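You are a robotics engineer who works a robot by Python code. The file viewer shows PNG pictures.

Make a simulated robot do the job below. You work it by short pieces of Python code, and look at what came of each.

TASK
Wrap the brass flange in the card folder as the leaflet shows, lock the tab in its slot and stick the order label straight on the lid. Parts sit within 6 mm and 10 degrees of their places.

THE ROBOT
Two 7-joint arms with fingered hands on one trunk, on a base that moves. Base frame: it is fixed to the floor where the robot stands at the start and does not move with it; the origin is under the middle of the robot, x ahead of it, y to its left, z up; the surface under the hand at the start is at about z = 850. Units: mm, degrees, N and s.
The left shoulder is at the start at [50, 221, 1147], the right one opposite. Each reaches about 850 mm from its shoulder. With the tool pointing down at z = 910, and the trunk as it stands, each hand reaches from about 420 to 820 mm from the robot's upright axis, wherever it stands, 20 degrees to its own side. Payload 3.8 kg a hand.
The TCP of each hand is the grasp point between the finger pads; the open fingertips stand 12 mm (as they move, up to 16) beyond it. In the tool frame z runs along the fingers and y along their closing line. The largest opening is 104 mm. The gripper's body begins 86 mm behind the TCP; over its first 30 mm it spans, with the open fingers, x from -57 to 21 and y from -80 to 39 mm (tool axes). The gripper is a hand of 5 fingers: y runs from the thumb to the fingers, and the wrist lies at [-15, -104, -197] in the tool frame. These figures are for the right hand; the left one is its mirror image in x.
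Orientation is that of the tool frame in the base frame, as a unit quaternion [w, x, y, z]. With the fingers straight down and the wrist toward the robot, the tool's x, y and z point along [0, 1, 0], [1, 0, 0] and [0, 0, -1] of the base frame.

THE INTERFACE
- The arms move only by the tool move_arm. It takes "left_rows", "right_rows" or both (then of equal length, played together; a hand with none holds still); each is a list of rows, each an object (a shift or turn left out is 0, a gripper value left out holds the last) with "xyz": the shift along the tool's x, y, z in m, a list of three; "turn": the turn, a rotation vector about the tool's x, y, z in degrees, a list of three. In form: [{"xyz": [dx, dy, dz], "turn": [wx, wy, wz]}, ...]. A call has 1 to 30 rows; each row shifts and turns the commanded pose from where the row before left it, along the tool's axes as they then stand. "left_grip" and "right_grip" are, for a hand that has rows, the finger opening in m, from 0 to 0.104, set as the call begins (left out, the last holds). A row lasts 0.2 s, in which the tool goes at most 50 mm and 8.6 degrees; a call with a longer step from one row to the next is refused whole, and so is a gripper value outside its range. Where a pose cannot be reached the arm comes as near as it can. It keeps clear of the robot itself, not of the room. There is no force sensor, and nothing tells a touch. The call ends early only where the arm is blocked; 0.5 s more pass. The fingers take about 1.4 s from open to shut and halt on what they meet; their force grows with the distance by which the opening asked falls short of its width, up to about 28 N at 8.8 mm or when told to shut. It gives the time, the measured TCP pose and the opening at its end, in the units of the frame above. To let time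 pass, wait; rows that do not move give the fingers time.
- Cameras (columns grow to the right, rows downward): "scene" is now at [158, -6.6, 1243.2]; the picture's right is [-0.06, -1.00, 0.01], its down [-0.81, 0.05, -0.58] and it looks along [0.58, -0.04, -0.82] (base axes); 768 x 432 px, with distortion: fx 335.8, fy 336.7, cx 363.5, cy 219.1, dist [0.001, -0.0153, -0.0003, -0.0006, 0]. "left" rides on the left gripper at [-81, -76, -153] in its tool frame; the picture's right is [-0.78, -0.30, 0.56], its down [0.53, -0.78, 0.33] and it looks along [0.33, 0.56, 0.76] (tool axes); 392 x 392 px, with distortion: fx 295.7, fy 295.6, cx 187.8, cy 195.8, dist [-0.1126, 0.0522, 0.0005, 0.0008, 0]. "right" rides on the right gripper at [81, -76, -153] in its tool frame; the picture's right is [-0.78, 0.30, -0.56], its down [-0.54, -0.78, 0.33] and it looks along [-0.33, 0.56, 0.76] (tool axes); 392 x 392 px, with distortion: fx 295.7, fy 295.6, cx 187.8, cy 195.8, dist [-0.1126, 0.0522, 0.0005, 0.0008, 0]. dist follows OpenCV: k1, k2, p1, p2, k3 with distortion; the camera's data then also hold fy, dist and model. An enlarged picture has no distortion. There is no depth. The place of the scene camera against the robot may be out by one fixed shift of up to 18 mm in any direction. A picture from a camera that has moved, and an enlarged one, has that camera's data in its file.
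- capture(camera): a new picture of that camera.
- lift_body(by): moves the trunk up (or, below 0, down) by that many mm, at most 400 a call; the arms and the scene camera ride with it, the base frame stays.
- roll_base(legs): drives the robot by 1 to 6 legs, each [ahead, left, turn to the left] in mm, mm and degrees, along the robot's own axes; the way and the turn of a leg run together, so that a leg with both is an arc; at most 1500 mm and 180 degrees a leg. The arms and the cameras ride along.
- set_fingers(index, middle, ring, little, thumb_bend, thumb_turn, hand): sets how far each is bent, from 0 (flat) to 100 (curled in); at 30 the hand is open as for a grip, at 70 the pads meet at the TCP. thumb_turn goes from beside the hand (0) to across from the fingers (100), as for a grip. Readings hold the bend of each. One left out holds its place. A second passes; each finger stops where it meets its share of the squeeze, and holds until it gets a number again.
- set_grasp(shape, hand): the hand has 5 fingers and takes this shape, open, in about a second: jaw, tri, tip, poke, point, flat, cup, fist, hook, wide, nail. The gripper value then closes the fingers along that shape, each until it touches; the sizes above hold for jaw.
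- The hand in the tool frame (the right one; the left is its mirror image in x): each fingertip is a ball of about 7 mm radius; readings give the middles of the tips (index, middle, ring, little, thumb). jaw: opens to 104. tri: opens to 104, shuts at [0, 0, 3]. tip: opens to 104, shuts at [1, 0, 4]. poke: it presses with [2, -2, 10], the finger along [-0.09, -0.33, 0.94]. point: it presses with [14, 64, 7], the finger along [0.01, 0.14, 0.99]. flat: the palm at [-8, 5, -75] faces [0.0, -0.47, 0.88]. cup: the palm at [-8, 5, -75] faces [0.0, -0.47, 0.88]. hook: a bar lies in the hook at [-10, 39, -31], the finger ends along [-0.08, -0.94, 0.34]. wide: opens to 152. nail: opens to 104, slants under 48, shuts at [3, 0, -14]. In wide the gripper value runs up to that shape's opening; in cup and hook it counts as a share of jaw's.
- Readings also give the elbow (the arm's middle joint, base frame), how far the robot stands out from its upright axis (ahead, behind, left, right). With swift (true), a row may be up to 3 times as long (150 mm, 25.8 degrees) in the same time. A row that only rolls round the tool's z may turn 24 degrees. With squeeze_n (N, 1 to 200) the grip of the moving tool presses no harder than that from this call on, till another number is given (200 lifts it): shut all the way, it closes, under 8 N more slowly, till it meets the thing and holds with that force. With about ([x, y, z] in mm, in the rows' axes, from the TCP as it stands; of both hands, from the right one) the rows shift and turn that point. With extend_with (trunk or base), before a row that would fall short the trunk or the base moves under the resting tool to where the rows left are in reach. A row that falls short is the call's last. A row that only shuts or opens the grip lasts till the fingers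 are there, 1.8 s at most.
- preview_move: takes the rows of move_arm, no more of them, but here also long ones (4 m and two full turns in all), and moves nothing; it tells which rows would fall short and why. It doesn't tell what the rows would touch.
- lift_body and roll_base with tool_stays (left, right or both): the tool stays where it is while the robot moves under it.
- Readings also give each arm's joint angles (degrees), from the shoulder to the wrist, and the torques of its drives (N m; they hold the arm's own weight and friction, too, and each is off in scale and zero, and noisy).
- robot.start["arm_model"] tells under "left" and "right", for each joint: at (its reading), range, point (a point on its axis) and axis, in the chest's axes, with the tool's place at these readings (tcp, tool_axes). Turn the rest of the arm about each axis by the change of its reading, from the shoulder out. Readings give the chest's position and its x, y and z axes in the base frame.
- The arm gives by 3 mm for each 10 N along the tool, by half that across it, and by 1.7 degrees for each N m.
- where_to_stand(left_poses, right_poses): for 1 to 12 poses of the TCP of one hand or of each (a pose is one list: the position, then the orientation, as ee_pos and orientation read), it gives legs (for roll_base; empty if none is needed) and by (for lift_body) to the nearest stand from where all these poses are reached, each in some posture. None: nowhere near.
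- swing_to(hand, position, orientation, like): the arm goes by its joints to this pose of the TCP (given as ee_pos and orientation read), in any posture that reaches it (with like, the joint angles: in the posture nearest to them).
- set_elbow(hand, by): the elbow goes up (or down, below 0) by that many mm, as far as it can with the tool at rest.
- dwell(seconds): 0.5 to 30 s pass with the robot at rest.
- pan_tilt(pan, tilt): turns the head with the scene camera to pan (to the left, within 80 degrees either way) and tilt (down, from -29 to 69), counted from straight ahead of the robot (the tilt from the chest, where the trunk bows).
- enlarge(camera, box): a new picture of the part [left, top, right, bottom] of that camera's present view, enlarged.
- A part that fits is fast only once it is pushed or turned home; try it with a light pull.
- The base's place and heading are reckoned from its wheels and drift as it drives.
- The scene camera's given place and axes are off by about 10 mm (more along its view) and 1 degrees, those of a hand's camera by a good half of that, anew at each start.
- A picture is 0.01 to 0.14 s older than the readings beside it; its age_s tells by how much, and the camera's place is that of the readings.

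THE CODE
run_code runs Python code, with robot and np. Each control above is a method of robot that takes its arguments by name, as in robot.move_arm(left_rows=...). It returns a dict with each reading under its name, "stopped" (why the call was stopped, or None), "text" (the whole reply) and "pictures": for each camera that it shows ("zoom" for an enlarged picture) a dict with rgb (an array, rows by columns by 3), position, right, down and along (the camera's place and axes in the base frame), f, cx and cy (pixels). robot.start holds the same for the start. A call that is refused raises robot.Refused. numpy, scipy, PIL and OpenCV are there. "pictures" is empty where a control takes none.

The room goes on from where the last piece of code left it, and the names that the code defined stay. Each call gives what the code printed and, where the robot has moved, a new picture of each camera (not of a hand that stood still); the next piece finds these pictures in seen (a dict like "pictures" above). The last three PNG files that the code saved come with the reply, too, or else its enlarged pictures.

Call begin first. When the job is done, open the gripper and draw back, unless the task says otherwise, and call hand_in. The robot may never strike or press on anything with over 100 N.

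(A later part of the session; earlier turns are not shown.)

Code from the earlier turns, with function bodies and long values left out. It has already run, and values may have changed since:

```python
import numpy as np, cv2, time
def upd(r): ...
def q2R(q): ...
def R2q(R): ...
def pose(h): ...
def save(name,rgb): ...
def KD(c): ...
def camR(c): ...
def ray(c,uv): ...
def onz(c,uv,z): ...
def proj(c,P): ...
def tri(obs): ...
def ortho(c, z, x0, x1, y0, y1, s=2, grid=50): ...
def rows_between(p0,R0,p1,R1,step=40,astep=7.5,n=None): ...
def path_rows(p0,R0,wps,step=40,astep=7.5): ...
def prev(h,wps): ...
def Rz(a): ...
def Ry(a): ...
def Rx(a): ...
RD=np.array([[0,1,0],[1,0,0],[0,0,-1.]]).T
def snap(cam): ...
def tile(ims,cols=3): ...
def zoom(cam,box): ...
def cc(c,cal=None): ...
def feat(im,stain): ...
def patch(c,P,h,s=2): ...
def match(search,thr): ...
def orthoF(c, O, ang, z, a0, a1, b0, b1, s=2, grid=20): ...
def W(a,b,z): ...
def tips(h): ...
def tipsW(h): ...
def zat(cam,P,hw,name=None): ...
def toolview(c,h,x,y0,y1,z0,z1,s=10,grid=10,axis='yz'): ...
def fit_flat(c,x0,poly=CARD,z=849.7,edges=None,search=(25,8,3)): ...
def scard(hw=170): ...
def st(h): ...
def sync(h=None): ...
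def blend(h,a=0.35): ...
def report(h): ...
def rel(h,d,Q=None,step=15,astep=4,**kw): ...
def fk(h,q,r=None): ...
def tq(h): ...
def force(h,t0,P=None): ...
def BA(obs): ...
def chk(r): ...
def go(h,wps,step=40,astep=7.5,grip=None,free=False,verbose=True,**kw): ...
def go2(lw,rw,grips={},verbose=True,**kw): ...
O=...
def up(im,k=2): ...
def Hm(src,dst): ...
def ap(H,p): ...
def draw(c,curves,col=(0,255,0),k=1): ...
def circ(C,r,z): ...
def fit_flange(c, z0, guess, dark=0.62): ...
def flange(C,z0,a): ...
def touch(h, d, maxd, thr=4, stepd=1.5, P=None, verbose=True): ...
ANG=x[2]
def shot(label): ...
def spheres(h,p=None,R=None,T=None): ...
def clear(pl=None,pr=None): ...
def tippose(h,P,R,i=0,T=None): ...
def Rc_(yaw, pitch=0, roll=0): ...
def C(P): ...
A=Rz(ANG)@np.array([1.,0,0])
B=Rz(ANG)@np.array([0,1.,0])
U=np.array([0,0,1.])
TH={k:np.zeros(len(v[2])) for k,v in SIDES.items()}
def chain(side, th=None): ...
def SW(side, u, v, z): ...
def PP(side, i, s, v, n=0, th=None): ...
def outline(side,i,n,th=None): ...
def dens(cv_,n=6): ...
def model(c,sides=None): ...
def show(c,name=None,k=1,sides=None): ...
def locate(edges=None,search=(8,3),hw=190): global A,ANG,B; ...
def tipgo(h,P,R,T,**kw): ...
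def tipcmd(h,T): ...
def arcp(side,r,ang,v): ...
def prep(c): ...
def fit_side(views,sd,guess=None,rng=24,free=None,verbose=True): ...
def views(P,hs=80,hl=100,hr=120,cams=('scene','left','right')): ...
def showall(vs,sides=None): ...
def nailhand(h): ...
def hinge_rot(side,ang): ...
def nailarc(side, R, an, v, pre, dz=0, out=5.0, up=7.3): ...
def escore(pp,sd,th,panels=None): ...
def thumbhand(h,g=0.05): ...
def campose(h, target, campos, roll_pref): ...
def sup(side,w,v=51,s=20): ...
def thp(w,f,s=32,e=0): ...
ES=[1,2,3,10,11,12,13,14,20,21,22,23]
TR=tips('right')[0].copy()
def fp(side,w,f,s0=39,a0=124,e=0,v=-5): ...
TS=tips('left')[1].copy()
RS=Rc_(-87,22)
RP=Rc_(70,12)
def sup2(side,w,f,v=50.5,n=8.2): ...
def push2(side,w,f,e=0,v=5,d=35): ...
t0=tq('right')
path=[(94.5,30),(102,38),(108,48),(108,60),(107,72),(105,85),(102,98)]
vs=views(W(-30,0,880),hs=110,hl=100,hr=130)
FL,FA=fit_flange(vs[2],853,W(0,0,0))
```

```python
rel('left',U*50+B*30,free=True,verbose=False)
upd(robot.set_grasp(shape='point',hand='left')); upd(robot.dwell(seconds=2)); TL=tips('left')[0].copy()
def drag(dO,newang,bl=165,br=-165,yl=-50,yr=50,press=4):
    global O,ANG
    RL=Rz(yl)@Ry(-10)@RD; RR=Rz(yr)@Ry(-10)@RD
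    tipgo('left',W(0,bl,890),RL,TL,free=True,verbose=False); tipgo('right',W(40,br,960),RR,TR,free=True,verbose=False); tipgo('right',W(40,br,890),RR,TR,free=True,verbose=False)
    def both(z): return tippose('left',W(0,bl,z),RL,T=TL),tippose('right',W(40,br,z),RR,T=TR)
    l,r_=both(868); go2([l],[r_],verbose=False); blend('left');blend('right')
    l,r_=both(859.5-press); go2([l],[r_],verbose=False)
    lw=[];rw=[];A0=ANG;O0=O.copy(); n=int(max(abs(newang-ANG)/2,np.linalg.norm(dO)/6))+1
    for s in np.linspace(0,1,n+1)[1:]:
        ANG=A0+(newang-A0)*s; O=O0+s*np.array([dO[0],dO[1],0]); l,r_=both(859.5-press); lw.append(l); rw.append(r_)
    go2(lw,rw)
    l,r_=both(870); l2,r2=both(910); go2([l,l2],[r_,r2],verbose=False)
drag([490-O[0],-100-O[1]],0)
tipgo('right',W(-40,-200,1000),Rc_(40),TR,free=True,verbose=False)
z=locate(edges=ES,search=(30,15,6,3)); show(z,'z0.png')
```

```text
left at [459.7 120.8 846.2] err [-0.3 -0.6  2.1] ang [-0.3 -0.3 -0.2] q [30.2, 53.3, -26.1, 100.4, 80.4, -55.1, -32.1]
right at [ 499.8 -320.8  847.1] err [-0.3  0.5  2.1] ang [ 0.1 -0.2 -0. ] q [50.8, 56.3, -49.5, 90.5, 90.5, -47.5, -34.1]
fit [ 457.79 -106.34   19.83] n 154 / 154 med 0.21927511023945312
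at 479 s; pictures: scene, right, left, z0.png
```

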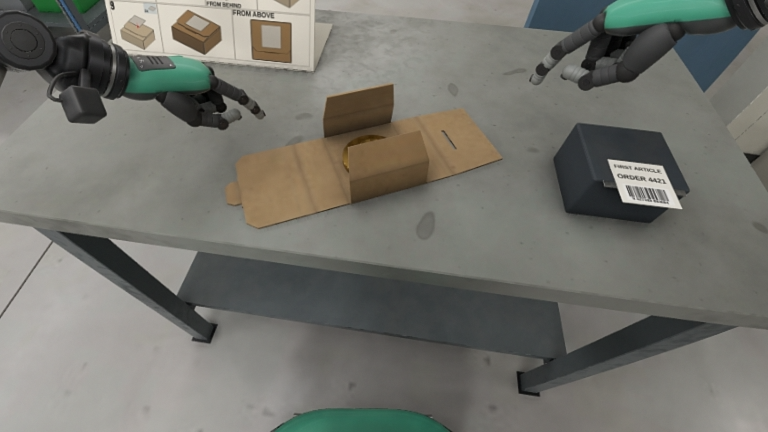

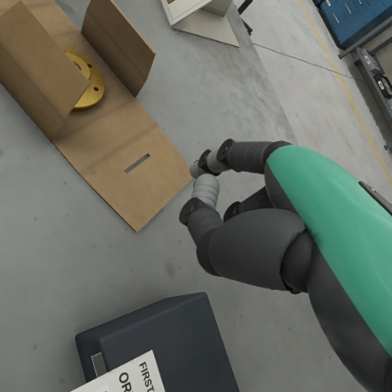

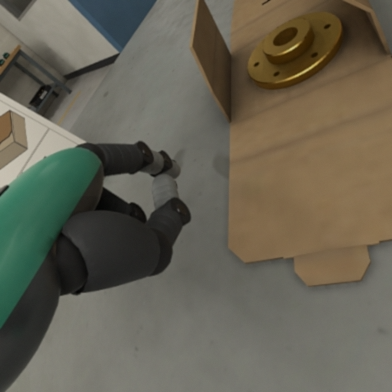

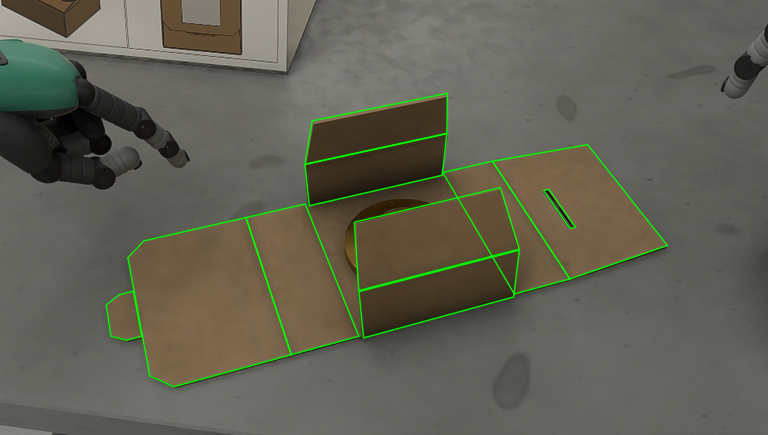

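```python
RL=Rz(-35)@Ry(-5)@RD; RR=Rz(45)@Ry(-5)@RD
pL=W(-84,178,0); pR=np.array([412,-225,0.]); print(pL,C(pR))
tipgo('left',pL+U*900,RL,TL,free=True); tipgo('left',pL+U*866,RL,TL,free=True); tipgo('left',pL+U*854.5,RL,TL,step=5)
tipgo('right',pR+U*960,RR,TR,free=True); tipgo('right',pR+U*866,RR,TR,free=True); tipgo('right',pR+U*854.5,RR,TR,step=5)
n=14; qL=np.array([416,78,0.]); qR=np.array([416,-205,0.])
go2([tippose('left',pL+(qL-pL)*s+U*854.5,RL,T=TL) for s in np.linspace(0,1,n+1)[1:]],[tippose('right',pR+(qR-pR)*s+U*854.5,RR,T=TR) for s in np.linspace(0,1,n+1)[1:]])
go2([tippose('left',qL+[-6,0,z],RL,T=TL) for z in(858,890,930)],[tippose('right',qR+[-6,-5,z],RR,T=TR) for z in(858,890,930)],verbose=False)
tipgo('right',[430,-280,1000],RR,TR,free=True,verbose=False)
O[:2]=[490,-100]; ANG=2
z=locate(edges=ES,search=(30,15,6,3)); show(z,'z0.png')
```

```text
[318.38  32.6    0.  ] [-83.34 -96.09   0.  ]
SHORT: left hand out of reach, approached as far as the arm can: row 5 (row 5: joint 4 at its end (1 is at the shoulder); short by 30.0 mm and 2.0 degrees)
left at [301.5  84.7 896.2] err [27.3  4.9  2.1] ang [-0.7 -0.4 -2.3] q [-1.3, 96.0, -11.5, 142.9, 56.5, -33.6, 30.6]
Traceback (most recent call last):
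  File "code84", line 4, in <module>
    tipgo('left',pL+U*900,RL,TL,free=True); tipgo('left',pL+U*866,RL,TL,free=True); tipgo('left',pL+U*854.5,RL,TL,step=5)
    ~~~~~^^^^^^^^^^^^^^^^^^^^^^^^^^^^^^^^^
  File "code46", line 2, in tipgo
    def tipgo(h,P,R,T,**kw): return go(h,[tippose(h,P,R,T=T)],**kw)
                                    ~~^^^^^^^^^^^^^^^^^^^^^^^^^^^^^
  File "code23", line 19, in go
    if r['stopped'] or np.linalg.norm(pose(h)[0]-p1)>20: sync(h); raise RuntimeError('stopped: '+str(r['stopped']))
                                                                  ^^^^^^^^^^^^^^^^^^^^^^^^^^^^^^^^^^^^^^^^^^^^^^^^^
RuntimeError: stopped: left hand out of reach, approached as far as the arm can: row 5 (row 5: joint 4 at its end (1 is at the shoulder); short by 30.0 mm and 2.0 degrees)
at 481 s; pictures: scene, left
```

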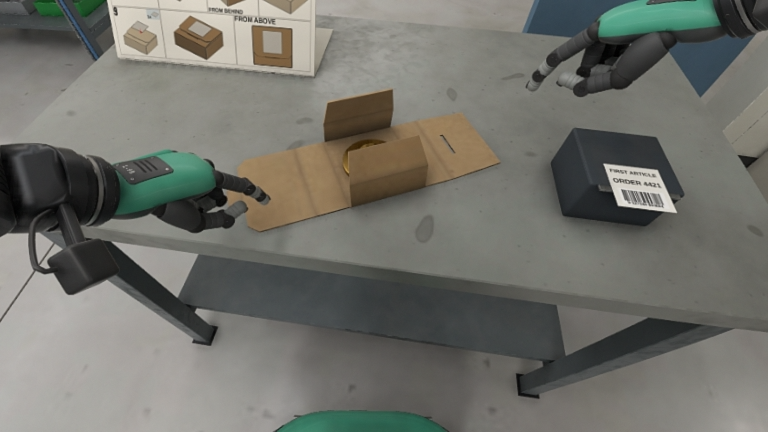

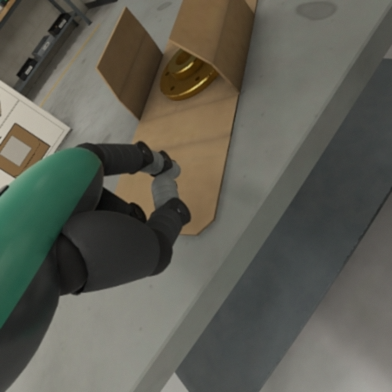

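```python
RL=Rz(-85)@Ry(-5)@RD
tipgo('left',[380,40,910],RL,TL,free=True); tipgo('left',[380,40,912],RL,TL,free=True)
print(prev('left',[tippose('left',pL+U*900,RL,T=TL),tippose('left',pL+U*855,RL,T=TL)])['text'][:100])
tipgo('left',pL+U*900,RL,TL,free=True); tipgo('left',pL+U*866,RL,TL,free=True); tipgo('left',pL+U*854.5,RL,TL,step=5)
tipgo('right',pR+U*960,RR,TR,free=True); tipgo('right',pR+U*866,RR,TR,free=True); tipgo('right',pR+U*854.5,RR,TR,step=5)
n=14; qL=np.array([416,78,0.]); qR=np.array([416,-205,0.])
go2([tippose('left',pL+(qL-pL)*s+U*854.5,RL,T=TL) for s in np.linspace(0,1,n+1)[1:]],[tippose('right',pR+(qR-pR)*s+U*854.5,RR,T=TR) for s in np.linspace(0,1,n+1)[1:]])
go2([tippose('left',qL+[-6,0,z],RL,T=TL) for z in(858,890,930)],[tippose('right',qR+[-6,-5,z],RR,T=TR) for z in(858,890,930)],verbose=False)
tipgo('right',[430,-280,1000],RR,TR,free=True,verbose=False)
O[:2]=[490,-100]; ANG=2
z=locate(edges=ES,search=(30,15,6,3)); show(z,'z0.png')
```

```text
left at [389.3 105.8 902.2] err [ 1.6  1.7 -1.9] ang [0.1 0.  0.3] q [-54.1, 117.8, 43.3, 102.3, 144.0, -48.0, -77.2]
left at [389.2 106.2 903.7] err [ 1.5  2.1 -2.4] ang [ 0.1  0.1 -0.2] q [-53.7, 117.7, 43.3, 102.5, 143.9, -48.4, -77.1]
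every row is in reach
left fingertips at the last pose, as now bent (base frame): [[318.0, 34.0, 855
left at [324.7  97.4 891.4] err [-1.4  0.7 -2.7] ang [ 0.1 -0.1  0.1] q [-46.8, 107.8, 36.3, 117.3, 133.1, -44.3, -69.8]
left at [326.6  96.9 859.4] err [ 0.5  0.2 -0.7] ang [ 0.1  0.2 -0.1] q [-52.7, 110.1, 36.4, 115.0, 134.9, -40.5, -74.5]
left at [326.5  99.7 849.2] err [0.4 3.  0.6] ang [-0.1  0.1 -0.1] q [-54.7, 110.7, 36.8, 114.2, 135.6, -39.3, -76.1]
right at [ 374.9 -279.1  956.1] err [-2.  -0.1  1.1] ang [-0.1 -0.1  0.1] q [54.5, 74.8, -47.0, 127.7, 79.7, -55.1, 4.0]
right at [ 378.6 -279.1  859.2] err [ 1.7 -0.1 -1.8] ang [-0.  -0.   0.1] q [44.6, 72.3, -53.2, 123.1, 68.8, -43.8, 2.2]
right at [ 375.8 -278.2  848.7] err [-1.1  0.8 -0.8] ang [ 0.2 -0.1  0. ] q [43.5, 72.3, -53.7, 122.9, 67.6, -42.4, 2.3]
left at [421.9 143.3 850.6] err [-1.8  1.2  2. ] ang [-0.1  0.1 -0.2] q [-66.7, 121.9, 47.7, 87.6, 150.0, -51.1, -90.0]
right at [ 379.7 -259.3  849.1] err [-1.2 -0.3 -0.4] ang [ 0.2 -0.3  0. ] q [44.2, 68.3, -54.1, 122.5, 63.9, -44.8, 5.2]
fit [ 491.36 -101.96    0.6 ] n 154 / 154 med 0.24633027790261233
at 495 s; pictures: scene, right, left, z0.png
```

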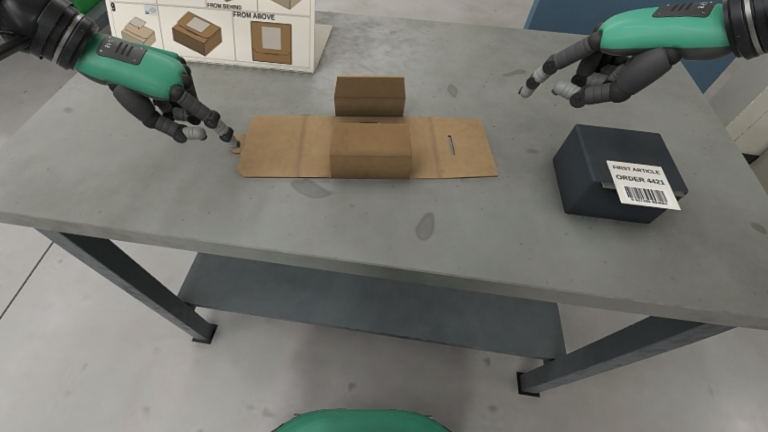

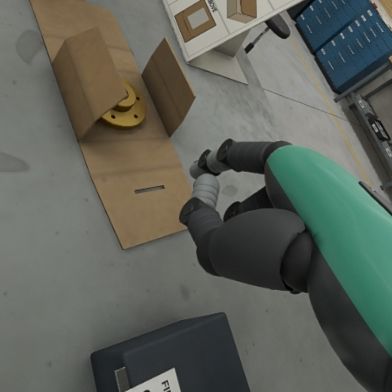

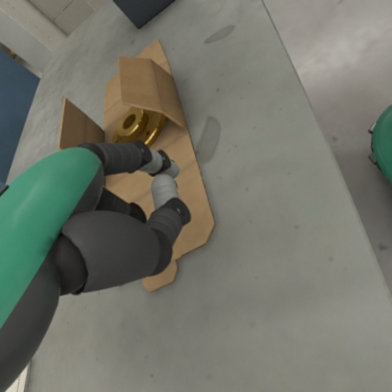

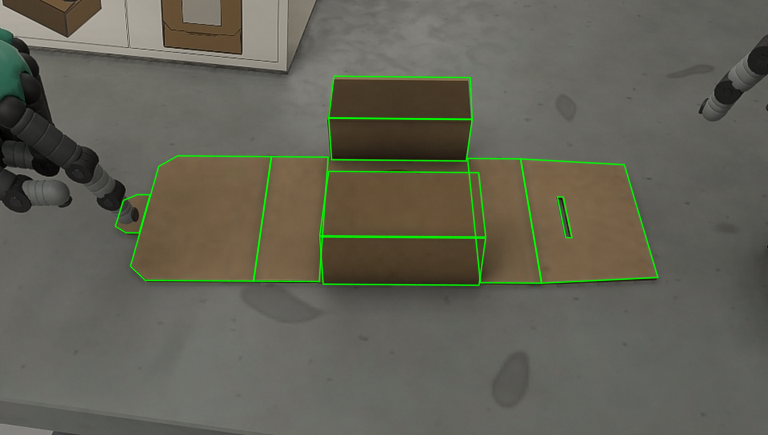

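```python
go('left',[([420,170,1050],Rz(-55)@RD)])
r=chk(robot.swing_to(hand='left',position=[420,170,1050],orientation=R2q(Rz(-55)@RD),like=[40,60,-28,105,88,-65,-25])); sync('left'); print(r['left_joint angles'])
upd(robot.set_grasp(shape='flat',hand='left')); upd(robot.dwell(seconds=2)); TS=tips('left')[1].copy(); print(tips('left'))
RS=Rc_(-83,-3)
ps=tippose('left',W(-61,47,859.7),RS,T=TS); print([C(ps[0]+RS@t) for t in tips('left')])
tipgo('left',W(-57,100,890),RS,TS,free=True); tipgo('left',W(-57,75,870),RS,TS,free=True)
vs=views(W(-50,40,880),hs=80,hl=80,hr=130); fit_side(vs,'near',[97,31],rng=6); showall(vs,['near'])
```

```text
left at [ 420.1  170.7 1050. ] err [0.1 0.7 0. ] ang [0.  0.  0.2] q [-24.4, 112.3, 36.1, 103.8, 129.2, -56.0, -35.7]
[61.5, 65.0, -30.5, 103.8, 96.4, -84.5, -23.1]
[[-12.1  95.8 -24.6]
 [ 10.8 106.4 -18.9]
 [ 32.8  98.5 -23.5]
 [ 54.8  76.6 -36.2]
 [-41.7  55.3 -47. ]]
[array([-84.98,  54.42, 865.95]), array([-61. ,  47. , 859.7]), array([-40.1 ,  57.27, 864.71]), array([-20.84,  81.  , 878.54]), array([-119.15,   89.79,  890.44])]
left at [406.3 100.5 877.3] err [-2.1 -1.8  0.6] ang [-0.  -0.1  0.4] q [50.0, 54.8, -41.8, 100.6, 91.8, -77.8, -50.1]
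left at [407.   77.3 857. ] err [-1.7 -0.   0.3] ang [0.1 0.  0.4] q [49.5, 51.4, -44.1, 99.8, 88.4, -75.9, -48.7]
near [99.  39.5] score 184
at 505 s; pictures: scene, left, zs0.png, zh.png
```

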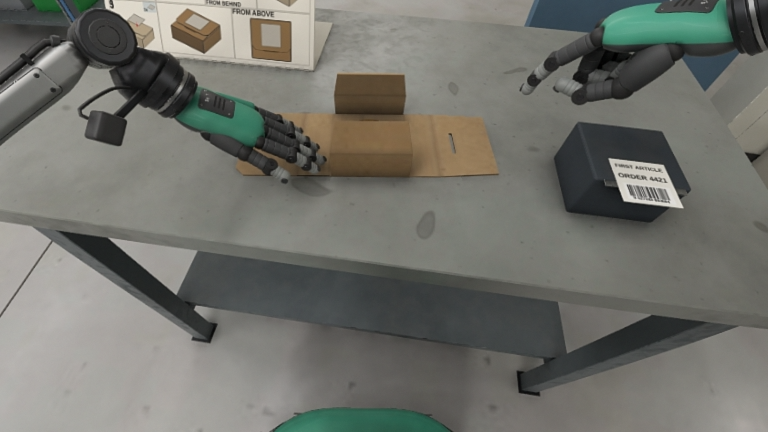

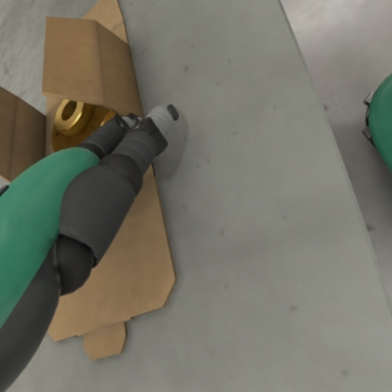

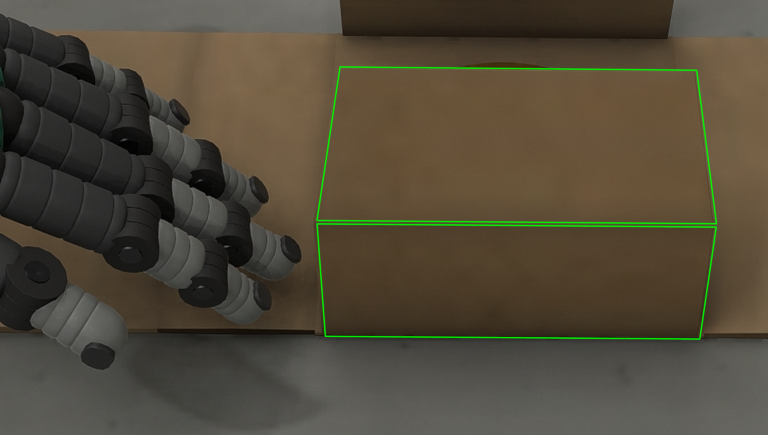

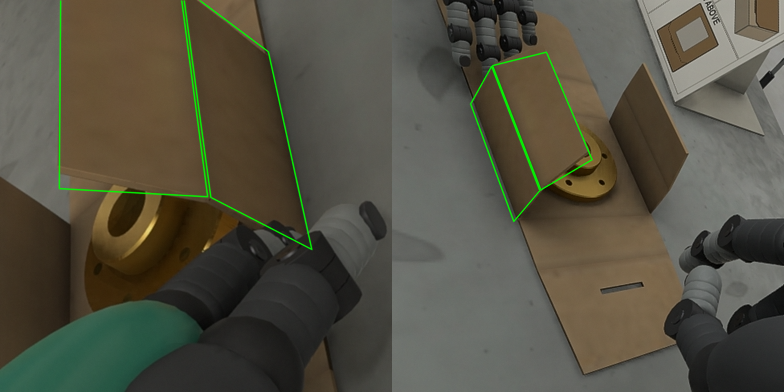

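```python
TH['near'][:]=[99,33]
tipgo('left',W(-57,60,865),RS,TS,step=8,verbose=False); tipgo('left',W(-58,46,865),RS,TS,step=6,verbose=False); tipgo('left',W(-60,46,862),RS,TS,verbose=False); tl=tq('left')
for zc in(857,852,847,843):
    tipgo('left',W(-60,46,zc),RS,TS,step=3,verbose=False)
    print(zc,[C(t) for t in tipsW('left')[:3]],tips('left')[1],Rz(-ANG)@force('left',tl,W(-60,50,853)))
vs=views(W(-55,50,875),hs=64,hl=80,hr=64,cams=('scene','right')); showall(vs,['near'])
```

```text
857 [array([-82.53,  52.44, 865.07]), array([-58.58,  44.87, 858.86]), array([-37.63,  55.08, 863.8 ])] [ 10.8 106.4 -18.9] [-0.17  0.13  2.34]
852 [array([-81.83,  53.51, 861.23]), array([-56.94,  44.48, 858.29]), array([-36.93,  56.33, 860.14])] [ 11.5 107.9 -22.1] [-0.42  1.27  3.15]
847 [array([-81.52,  55.64, 860.36]), array([-58.37,  45.24, 857.75]), array([-36.62,  58.44, 859.45])] [  9.6 109.  -22.2] [-0.64  4.17  8.23]
843 [array([-81.41,  53.71, 860.11]), array([-57.36,  43.37, 858.39]), array([-36.51,  56.49, 859.29])] [ 10.5 109.  -22.9] [-1.43  5.68 12.09]
at 511 s; pictures: scene, left, zs0.png, zh.png
```

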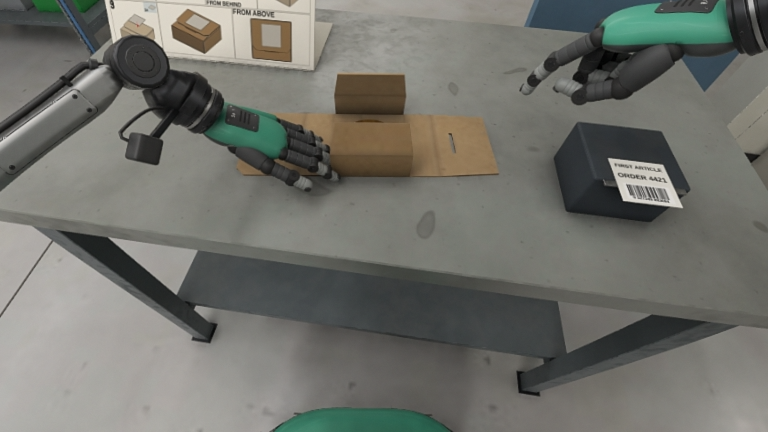

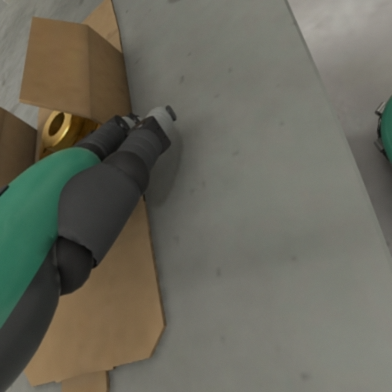

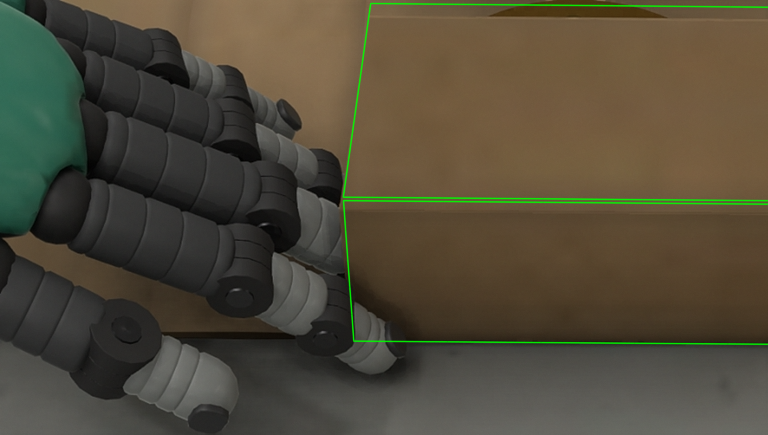

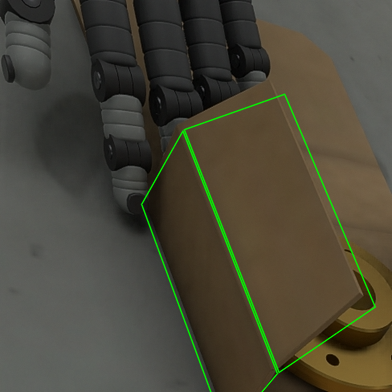

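```python
tipgo('left',W(-60,46,862),RS,TS,step=6,verbose=False); tipgo('left',W(-65,46,862),RS,TS,step=6,verbose=False); tipgo('left',W(-65,46,841),RS,TS,step=5,verbose=False)
print([C(t) for t in tipsW('left')[:3]],Rz(-ANG)@force('left',tl,W(-60,50,853)))
RP=Rc_(70,12)
go('right',[push2('near',88,33,e=60,v=-40),push2('near',88,33,e=10)],free=True); t0=tq('right')
path=[(88,33),(92,42),(95,52),(96,64),(96,76),(96,88),(95,98)]
go('right',[push2('near',w,f,d=34) for w,f in path],step=12)
print(C(tipsW('right')[0]),C(tipcmd('right',TR)),Rz(-ANG)@force('right',t0),C(tipsW('left')[1]))
vs=views(W(-45,0,880),hs=100,hl=80,hr=110); TH['near'][:]=[95,98]; showall(vs,['near','slot'])
```

```text
[array([-86.5 ,  55.57, 853.43]), array([-62.83,  41.97, 856.7 ]), array([-41.41,  56.81, 855.07])] [-0.54  5.68 10.15]
right at [ 412.9 -161.7  923.9] err [ 0.2 -1.2  2.7] ang [-0.1  0.2 -0. ] q [58.2, 49.4, -53.6, 109.2, 87.1, -56.5, -24.9]
right at [ 449.7 -161.1  882.2] err [-0.8 -1.   0.2] ang [ 0.4  0.1 -0. ] q [56.9, 43.5, -54.6, 97.7, 88.0, -54.9, -33.9]
[-33.03   5.03 896.83] [-32.78   5.   894.68] [0.52 0.79 0.55] [-60.14  43.1  854.58]
at 519 s; pictures: scene, right, left, zs0.png, zh.png
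```

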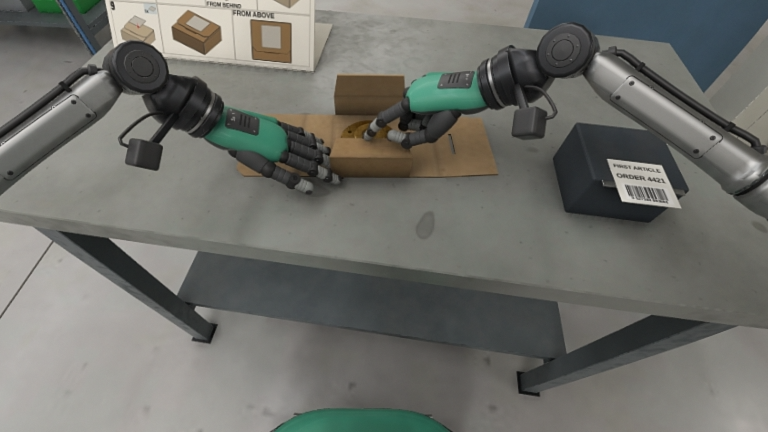

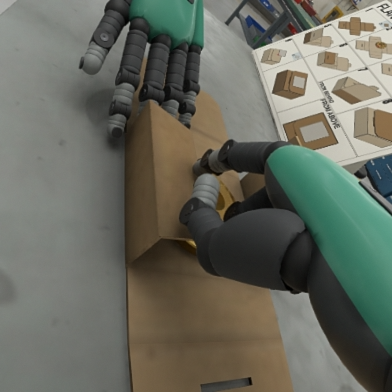

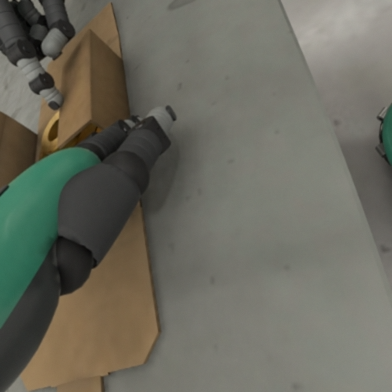

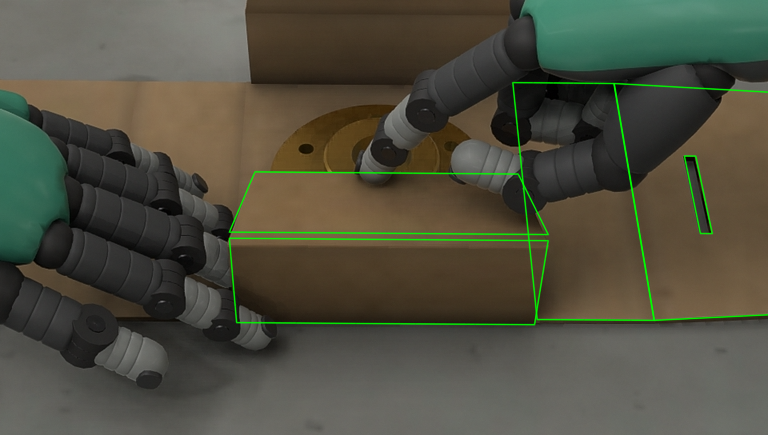

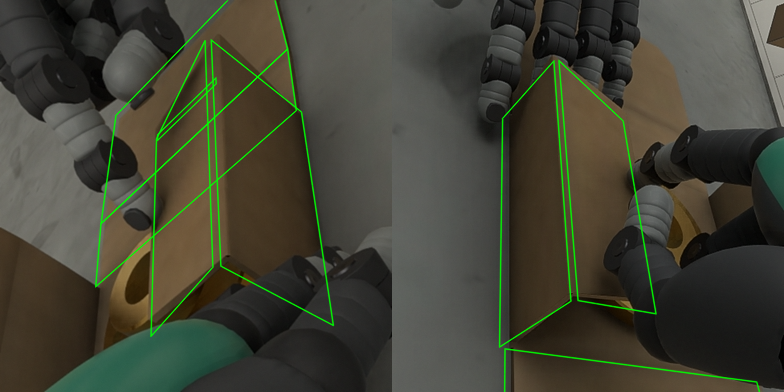

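```python
RP=Rc_(90,0)
go('right',[push2('near',95,98,d=34)],astep=6)
go('right',[push2('near',w,f,d=34) for w,f in[(94,108),(93,117),(92,125),(91,132)]],step=12)
print(C(tipsW('right')[0]),C(tipcmd('right',TR)),Rz(-ANG)@force('right',t0),C(tipsW('left')[1]))
vs=views(W(-45,0,880),hs=100,hl=80,hr=110); TH['near'][:]=[92,128]; save('z0.png',tile([show(v,sides=['near']) for v in vs[1:]],2))
go('right',[push2('near',93,f,d=34,e=e) for f,e in[(115,0),(100,2),(85,6),(70,12),(60,25)]],step=14); upd(robot.dwell(seconds=0.5))
vs=views(W(-45,0,880),hs=100,hl=100,hr=130); fit_side(vs,'near',[90,78],rng=12); showall(vs,['near'])
```

```text
right at [ 472.9 -161.3  894. ] err [ 0.4 -0.9 -1.2] ang [0.2 0.2 0.1] q [70.0, 30.4, -58.7, 77.8, 92.7, -76.9, -52.9]
right at [ 466.  -161.2  878.3] err [ 1.  -0.8  0.5] ang [ 0.6  0.  -0. ] q [67.7, 31.4, -58.9, 79.7, 91.8, -75.0, -52.9]
[-39.15   4.03 878.53] [-40.29   5.   877.3 ] [ 3.87 -0.15  0.78] [-60.46  43.61 855.46]
right at [ 450.3 -159.8  938.8] err [-0.9  0.8 -1.2] ang [ 0.1  0.  -0. ] q [72.4, 33.8, -57.7, 86.1, 94.3, -79.2, -46.2]
near [85.5 87. ] score 246
at 524 s; pictures: scene, right, z0.png, zs0.png, zh.png
```

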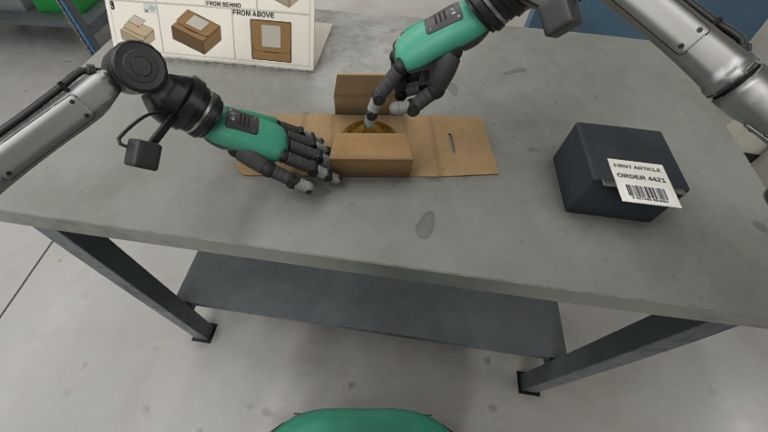

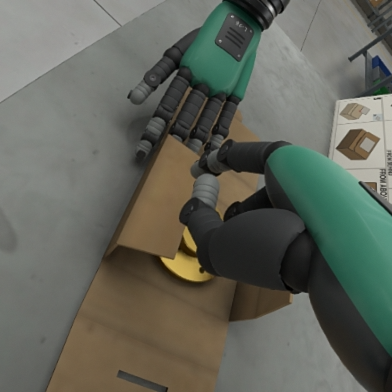

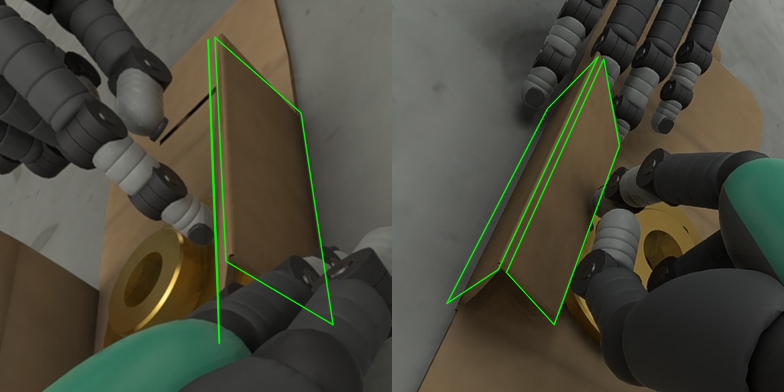

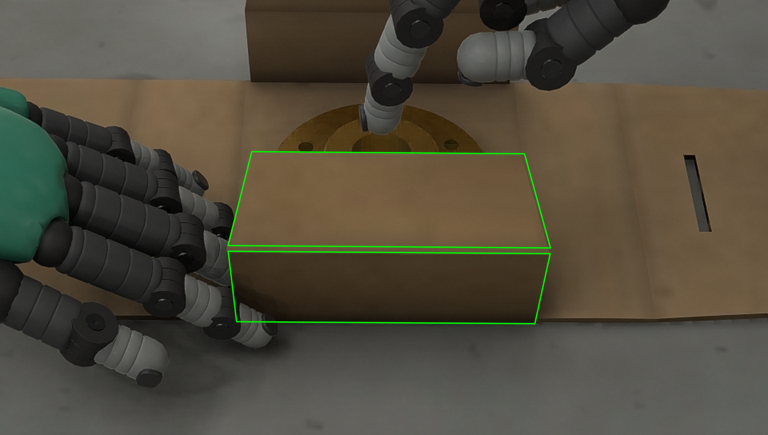

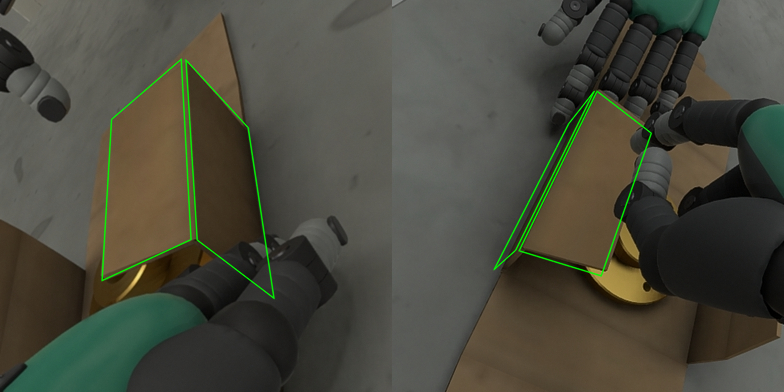

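```python
tipgo('right',W(0,-30,990),Rc_(80),TR,free=True,verbose=False)
tipgo('left',W(-65,46,862),RS,TS,step=6,verbose=False); tipgo('left',W(-59,47,863),RS,TS,step=6,verbose=False); tipgo('left',W(-58,85,875),RS,TS,step=10,free=True,verbose=False)
RS=Rc_(-90,-3)
tipgo('left',W(58,90,878),RS,TS,free=True); tipgo('left',W(59,75,870),RS,TS,free=True)
z=locate(edges=ES,search=(6,3))
vs=views(W(0,0,880),hs=110,hl=130,hr=150); fit_side(vs,'near',[92,87],rng=6); fit_side(vs,'far',[91,10],rng=6); showall(vs,['near','far'])
RP=Rc_(90,-8,-10)
print(prev('right',[push2('far',88,10,e=12),push2('far',91,132)])['text'][:200])
```

```text
left at [538.3  98.4 863.8] err [ 1.8  2.6 -0.9] ang [ 0.1 -0.1  0.2] q [70.4, 27.8, -46.6, 51.1, 85.9, -87.6, -76.0]
left at [538.3  81.1 858.4] err [0.6 0.3 1.7] ang [ 0.1 -0.  -0.3] q [69.9, 26.2, -47.0, 51.3, 85.1, -86.7, -75.3]
fit [ 490.85 -101.28    0.27] n 141 / 154 med 0.21378941018523984
near [87.  87.5] score 226
far [92.5 11. ] score 257
every row is in reach
right fingertips at the last pose, as now bent (base frame): [[528.0, -96.0, 877.0], [540.0, -157.0, 946.0], [554.0, -158.0, 955.0], [565.0, -159.0, 961.0], [519.0, -124.0, 907.0
at 531 s; pictures: scene, right, left, zs0.png, zh.png
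```

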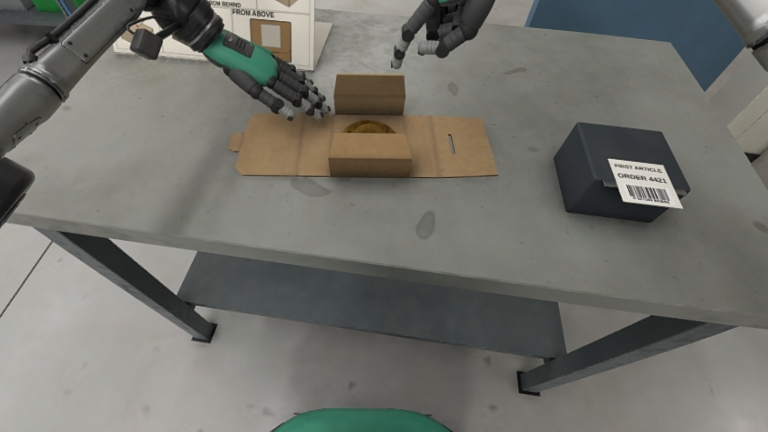

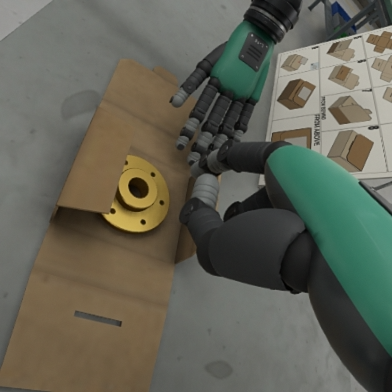

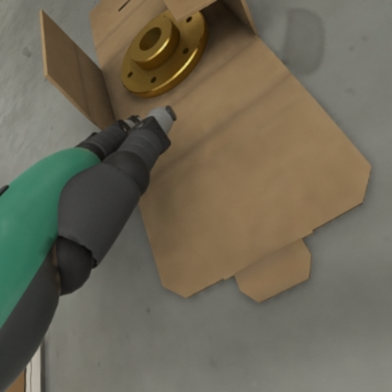

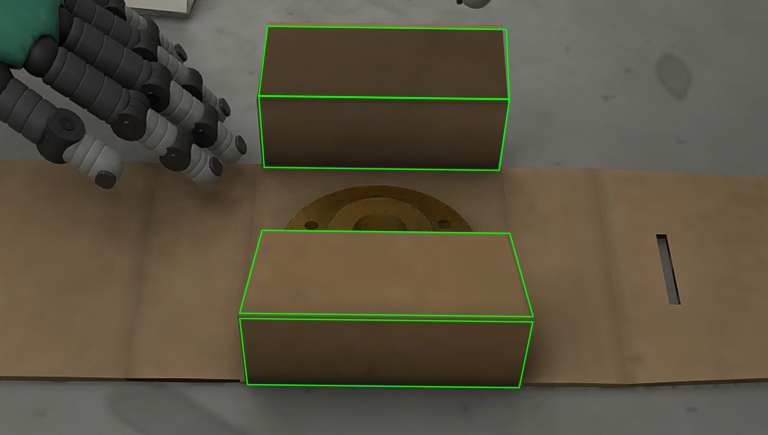

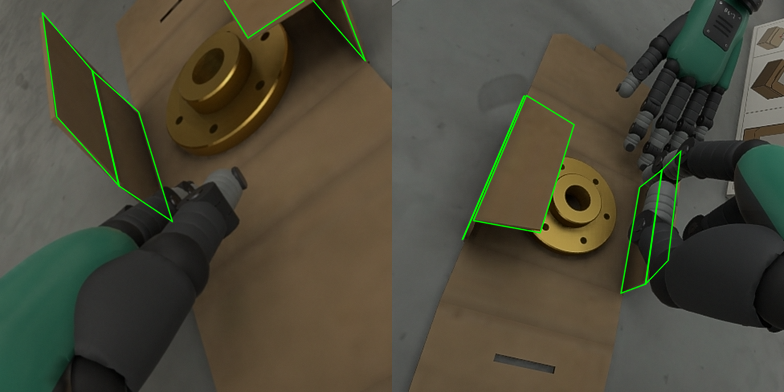

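```python
tipgo('left',W(59,60,865),RS,TS,step=8,verbose=False); tipgo('left',W(60,46,865),RS,TS,step=6,verbose=False); tipgo('left',W(64,46,862),RS,TS,verbose=False); tl=tq('left')
tipgo('left',W(64,46,842),RS,TS,step=5,verbose=False)
print([C(t) for t in tipsW('left')[:3]],Rz(-ANG)@force('left',tl,W(60,50,853)))
go('right',[push2('far',90,10,e=20,d=80),push2('far',90,10,e=14,d=34)],free=True); t0=tq('right')
print(clear())
path=[(90,10),(94,22),(96,34),(97,46),(97,58),(97,70),(96,84),(95,97)]
go('right',[push2('far',w,f,d=34) for w,f in path],step=12)
print(C(tipsW('right')[0]),C(tipcmd('right',TR)),Rz(-ANG)@force('right',t0),C(tipsW('left')[1]))
vs=views(W(45,0,880),hs=90,hl=80,hr=110); TH['far'][:]=[95,97]; showall(vs,['far','slot'])
```

```text
[array([ 40.86,  54.69, 858.81]), array([ 62.37,  42.91, 856.56]), array([ 85.78,  56.69, 857.29])] [-0.68  5.07 10.66]
right at [ 591.  -158.2  941.8] err [ 0.9  0.1 -1.5] ang [ 0.1 -0.1 -0.4] q [86.2, 11.5, -62.2, 42.4, 85.8, -77.1, -67.3]
(np.float64(70.9), array([577., -47., 859.,   8.]), array([579., -96., 931.,   8.]))
right at [ 534.6 -159.6  906.8] err [-0.8 -1.   0.1] ang [ 0.3  0.1 -0. ] q [76.8, 23.6, -62.4, 68.2, 83.0, -74.5, -55.9]
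[ 28.93   4.31 896.32] [ 32.79   5.   895.29] [-0.12  0.77  1.82] [ 63.7   43.94 857.39]
at 540 s; pictures: scene, right, left, zs0.png, zh.png
```

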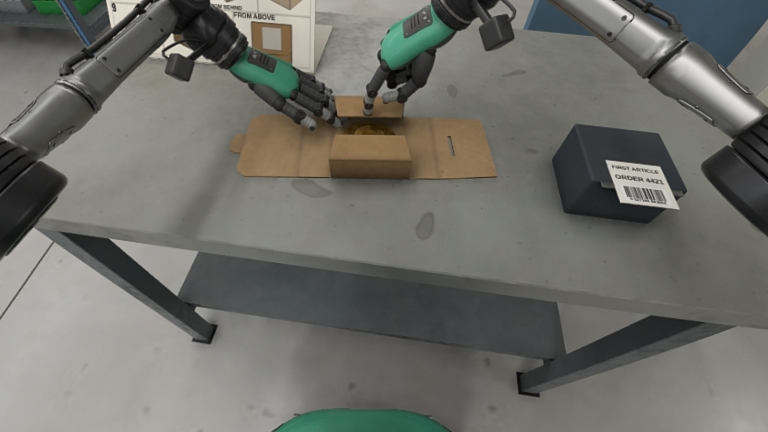

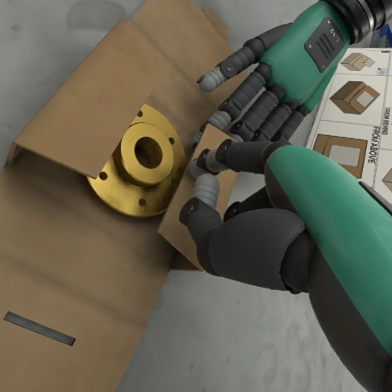

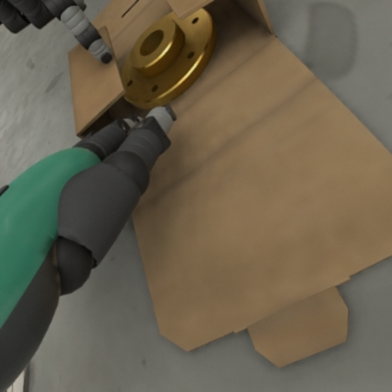

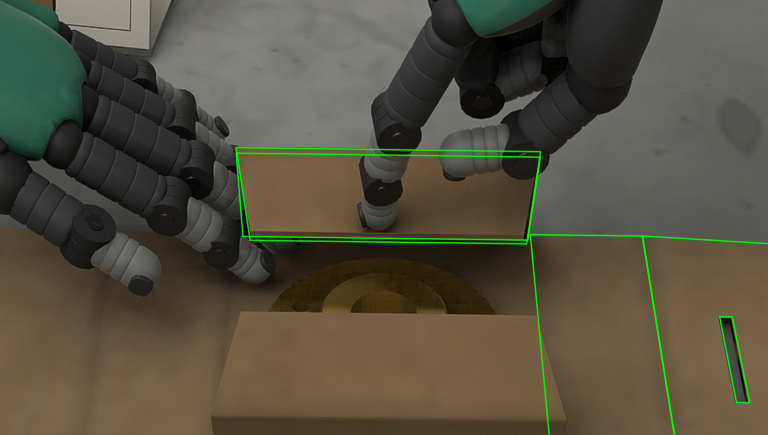

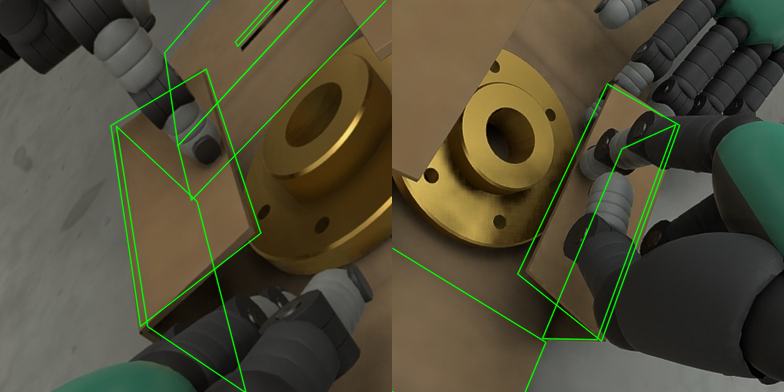

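```python
go('right',[push2('far',w,f,d=d) for w,f,d in[(94,107,31),(93,117,31),(92,126,32),(90,135,33)]],step=12)
print(C(tipsW('right')[0]),C(tipcmd('right',TR)),Rz(-ANG)@force('right',t0),C(tipsW('left')[1]))
vs=views(W(45,0,880),hs=90,hl=80,hr=110); TH['far'][:]=[92,128]; save('z0.png',tile([show(v,sides=['far']) for v in vs[1:]],2))
go('right',[push2('far',93,f,d=32,e=e) for f,e in[(115,0),(100,2),(85,6),(70,12),(60,25)]],step=14); upd(robot.dwell(seconds=0.5))
vs=views(W(45,0,880),hs=100,hl=100,hr=130); fit_side(vs,'far',[89,84],rng=10); showall(vs,['far'])
```

```text
right at [ 542.4 -158.9  890.9] err [-2.6 -0.4  2.5] ang [0.5 0.  0.5] q [76.0, 21.5, -62.5, 63.7, 82.9, -73.2, -59.2]
[ 38.37   2.52 880.58] [ 42.37   5.   876.96] [-3.49  0.18  4.62] [ 64.48  42.66 856.76]
right at [ 557.  -159.7  948.4] err [-1.4 -1.2 -1.6] ang [ 0.  -0.1  0.1] q [83.3, 19.5, -62.2, 59.6, 85.4, -78.1, -58.6]
far [83. 97.] score 276
at 544 s; pictures: scene, right, z0.png, zs0.png, zh.png
```

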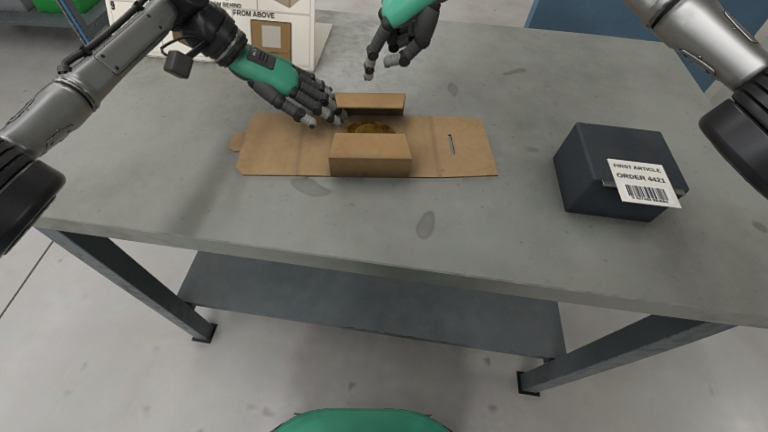

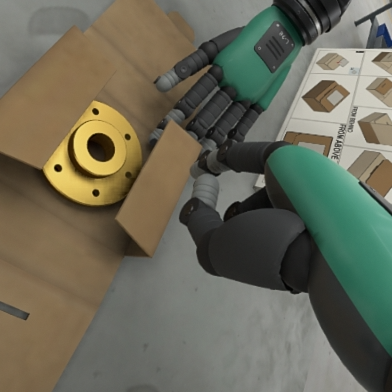

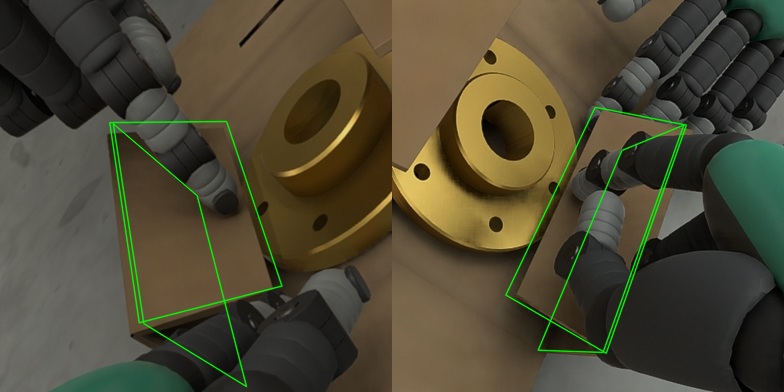

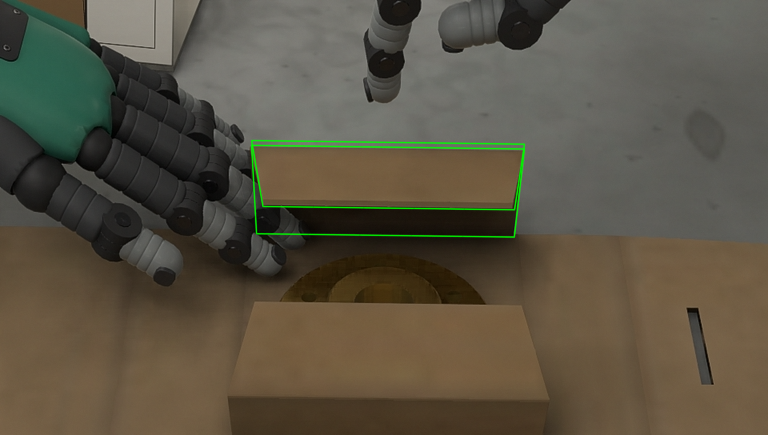

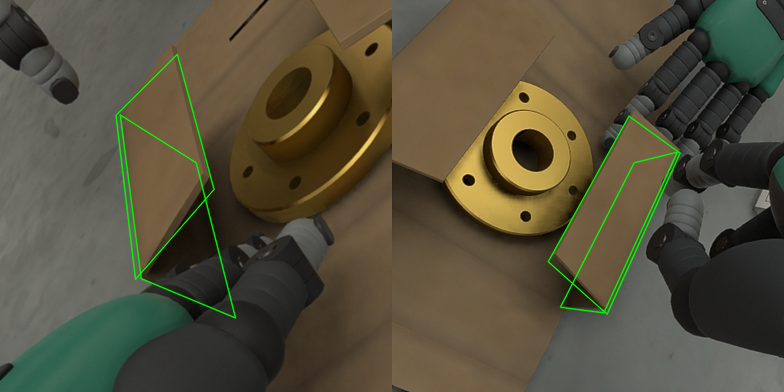

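```python
tipgo('left',W(64,46,862),RS,TS,step=6,verbose=False); tipgo('left',W(60,47,863),RS,TS,step=6,verbose=False); tipgo('left',W(59,85,875),RS,TS,step=10,free=True,verbose=False)
pl=campose('left',W(0,30,880),W(0,230,1010),Rc_(-85,15)); print(C(pl[0]),prev('left',[pl])['text'][:100])
pr=campose('right',W(0,-30,880),W(0,-230,1030),Rc_(85,15)); print(C(pr[0]),prev('right',[pr])['text'][:100])
go('left',[(W(50,170,930),None),pl],free=True); go('right',[(W(50,-90,990),None),pr],free=True)
z=locate(edges=ES,search=(6,3))
vs=views(W(0,0,880),hs=110,hl=140,hr=140); fit_side(vs,'near',[88,87],rng=6); fit_side(vs,'far',[87,92],rng=6)
save('z1.png',tile([show(v,k=2,sides=['near','far']) for v in vs[1:]],2)); show(vs[0],'z0.png')
```

```text
[ 61.99  83.45 907.9 ] left hand would fall short: row 1 (row 1: the arm is stretched; short by 9.0 mm and 2.0 degrees; the
[ 61.96 -90.84 918.02] every row is in reach
right fingertips at the last pose, as now bent (base frame): [[538.0, -137.0, 
SHORT: left hand out of reach, approached as far as the arm can: row 7 (row 7: the arm is stretched; short by 6.0 mm and 2.0 degrees)
left at [550.2 -10.7 911.9] err [-2.2  6.8  4. ] ang [ 2.  -0.5  0.2] q [80.6, 8.6, -34.7, 13.0, 100.1, -93.3, -92.9]
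Traceback (most recent call last):
  File "code93", line 5, in <module>
    go('left',[(W(50,170,930),None),pl],free=True); go('right',[(W(50,-90,990),None),pr],free=True)
    ~~^^^^^^^^^^^^^^^^^^^^^^^^^^^^^^^^^^^^^^^^^^^^
  File "code23", line 19, in go
    if r['stopped'] or np.linalg.norm(pose(h)[0]-p1)>20: sync(h); raise RuntimeError('stopped: '+str(r['stopped']))
                                                                  ^^^^^^^^^^^^^^^^^^^^^^^^^^^^^^^^^^^^^^^^^^^^^^^^^
RuntimeError: stopped: left hand out of reach, approached as far as the arm can: row 7 (row 7: the arm is stretched; short by 6.0 mm and 2.0 degrees)
at 549 s; pictures: scene, left
```

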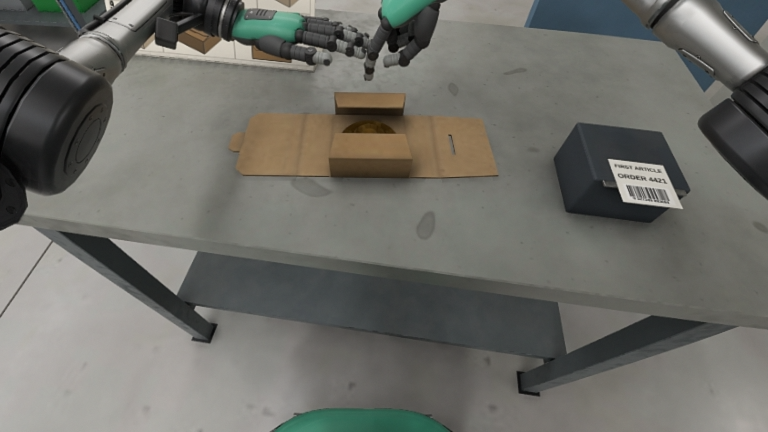

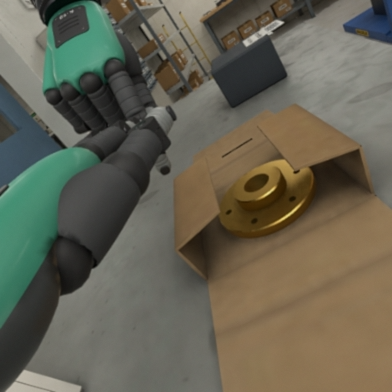

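```python
print(clear())
rel('left',B*25-A*15,free=True)
go('right',[(W(55,-100,970),None),pr],free=True)
z=locate(edges=ES,search=(6,3))
vs=views(W(0,0,880),hs=110,hl=120,hr=130); fit_side(vs,'near',[88,87],rng=6); fit_side(vs,'far',[87,92],rng=6)
save('z1.png',tile([show(v,k=2,sides=['near','far']) for v in vs[1:]],2)); show(vs[0],'z0.png')
```

```text
(np.float64(1.3), array([562., -96., 977.,   8.]), array([ 548., -108.,  974.,    9.]))
left at [535.8  12.7 910.4] err [ 0.7 -1.5 -1.5] ang [ 0.2 -0.  -0. ] q [71.4, 18.3, -36.4, 34.2, 104.9, -92.4, -84.7]
right at [ 552.8 -192.2  919.7] err [-0.4 -0.4  1.7] ang [-1.4 -0.6  0.2] q [84.6, 8.3, -48.5, 10.7, 110.2, -93.2, -92.4]
fit [ 491.13 -101.49    0.18] n 154 / 154 med 0.24221829173854184
near [86. 88.] score 276
far [84.5 93.5] score 268
at 552 s; pictures: scene, right, left, z1.png, z0.png
```

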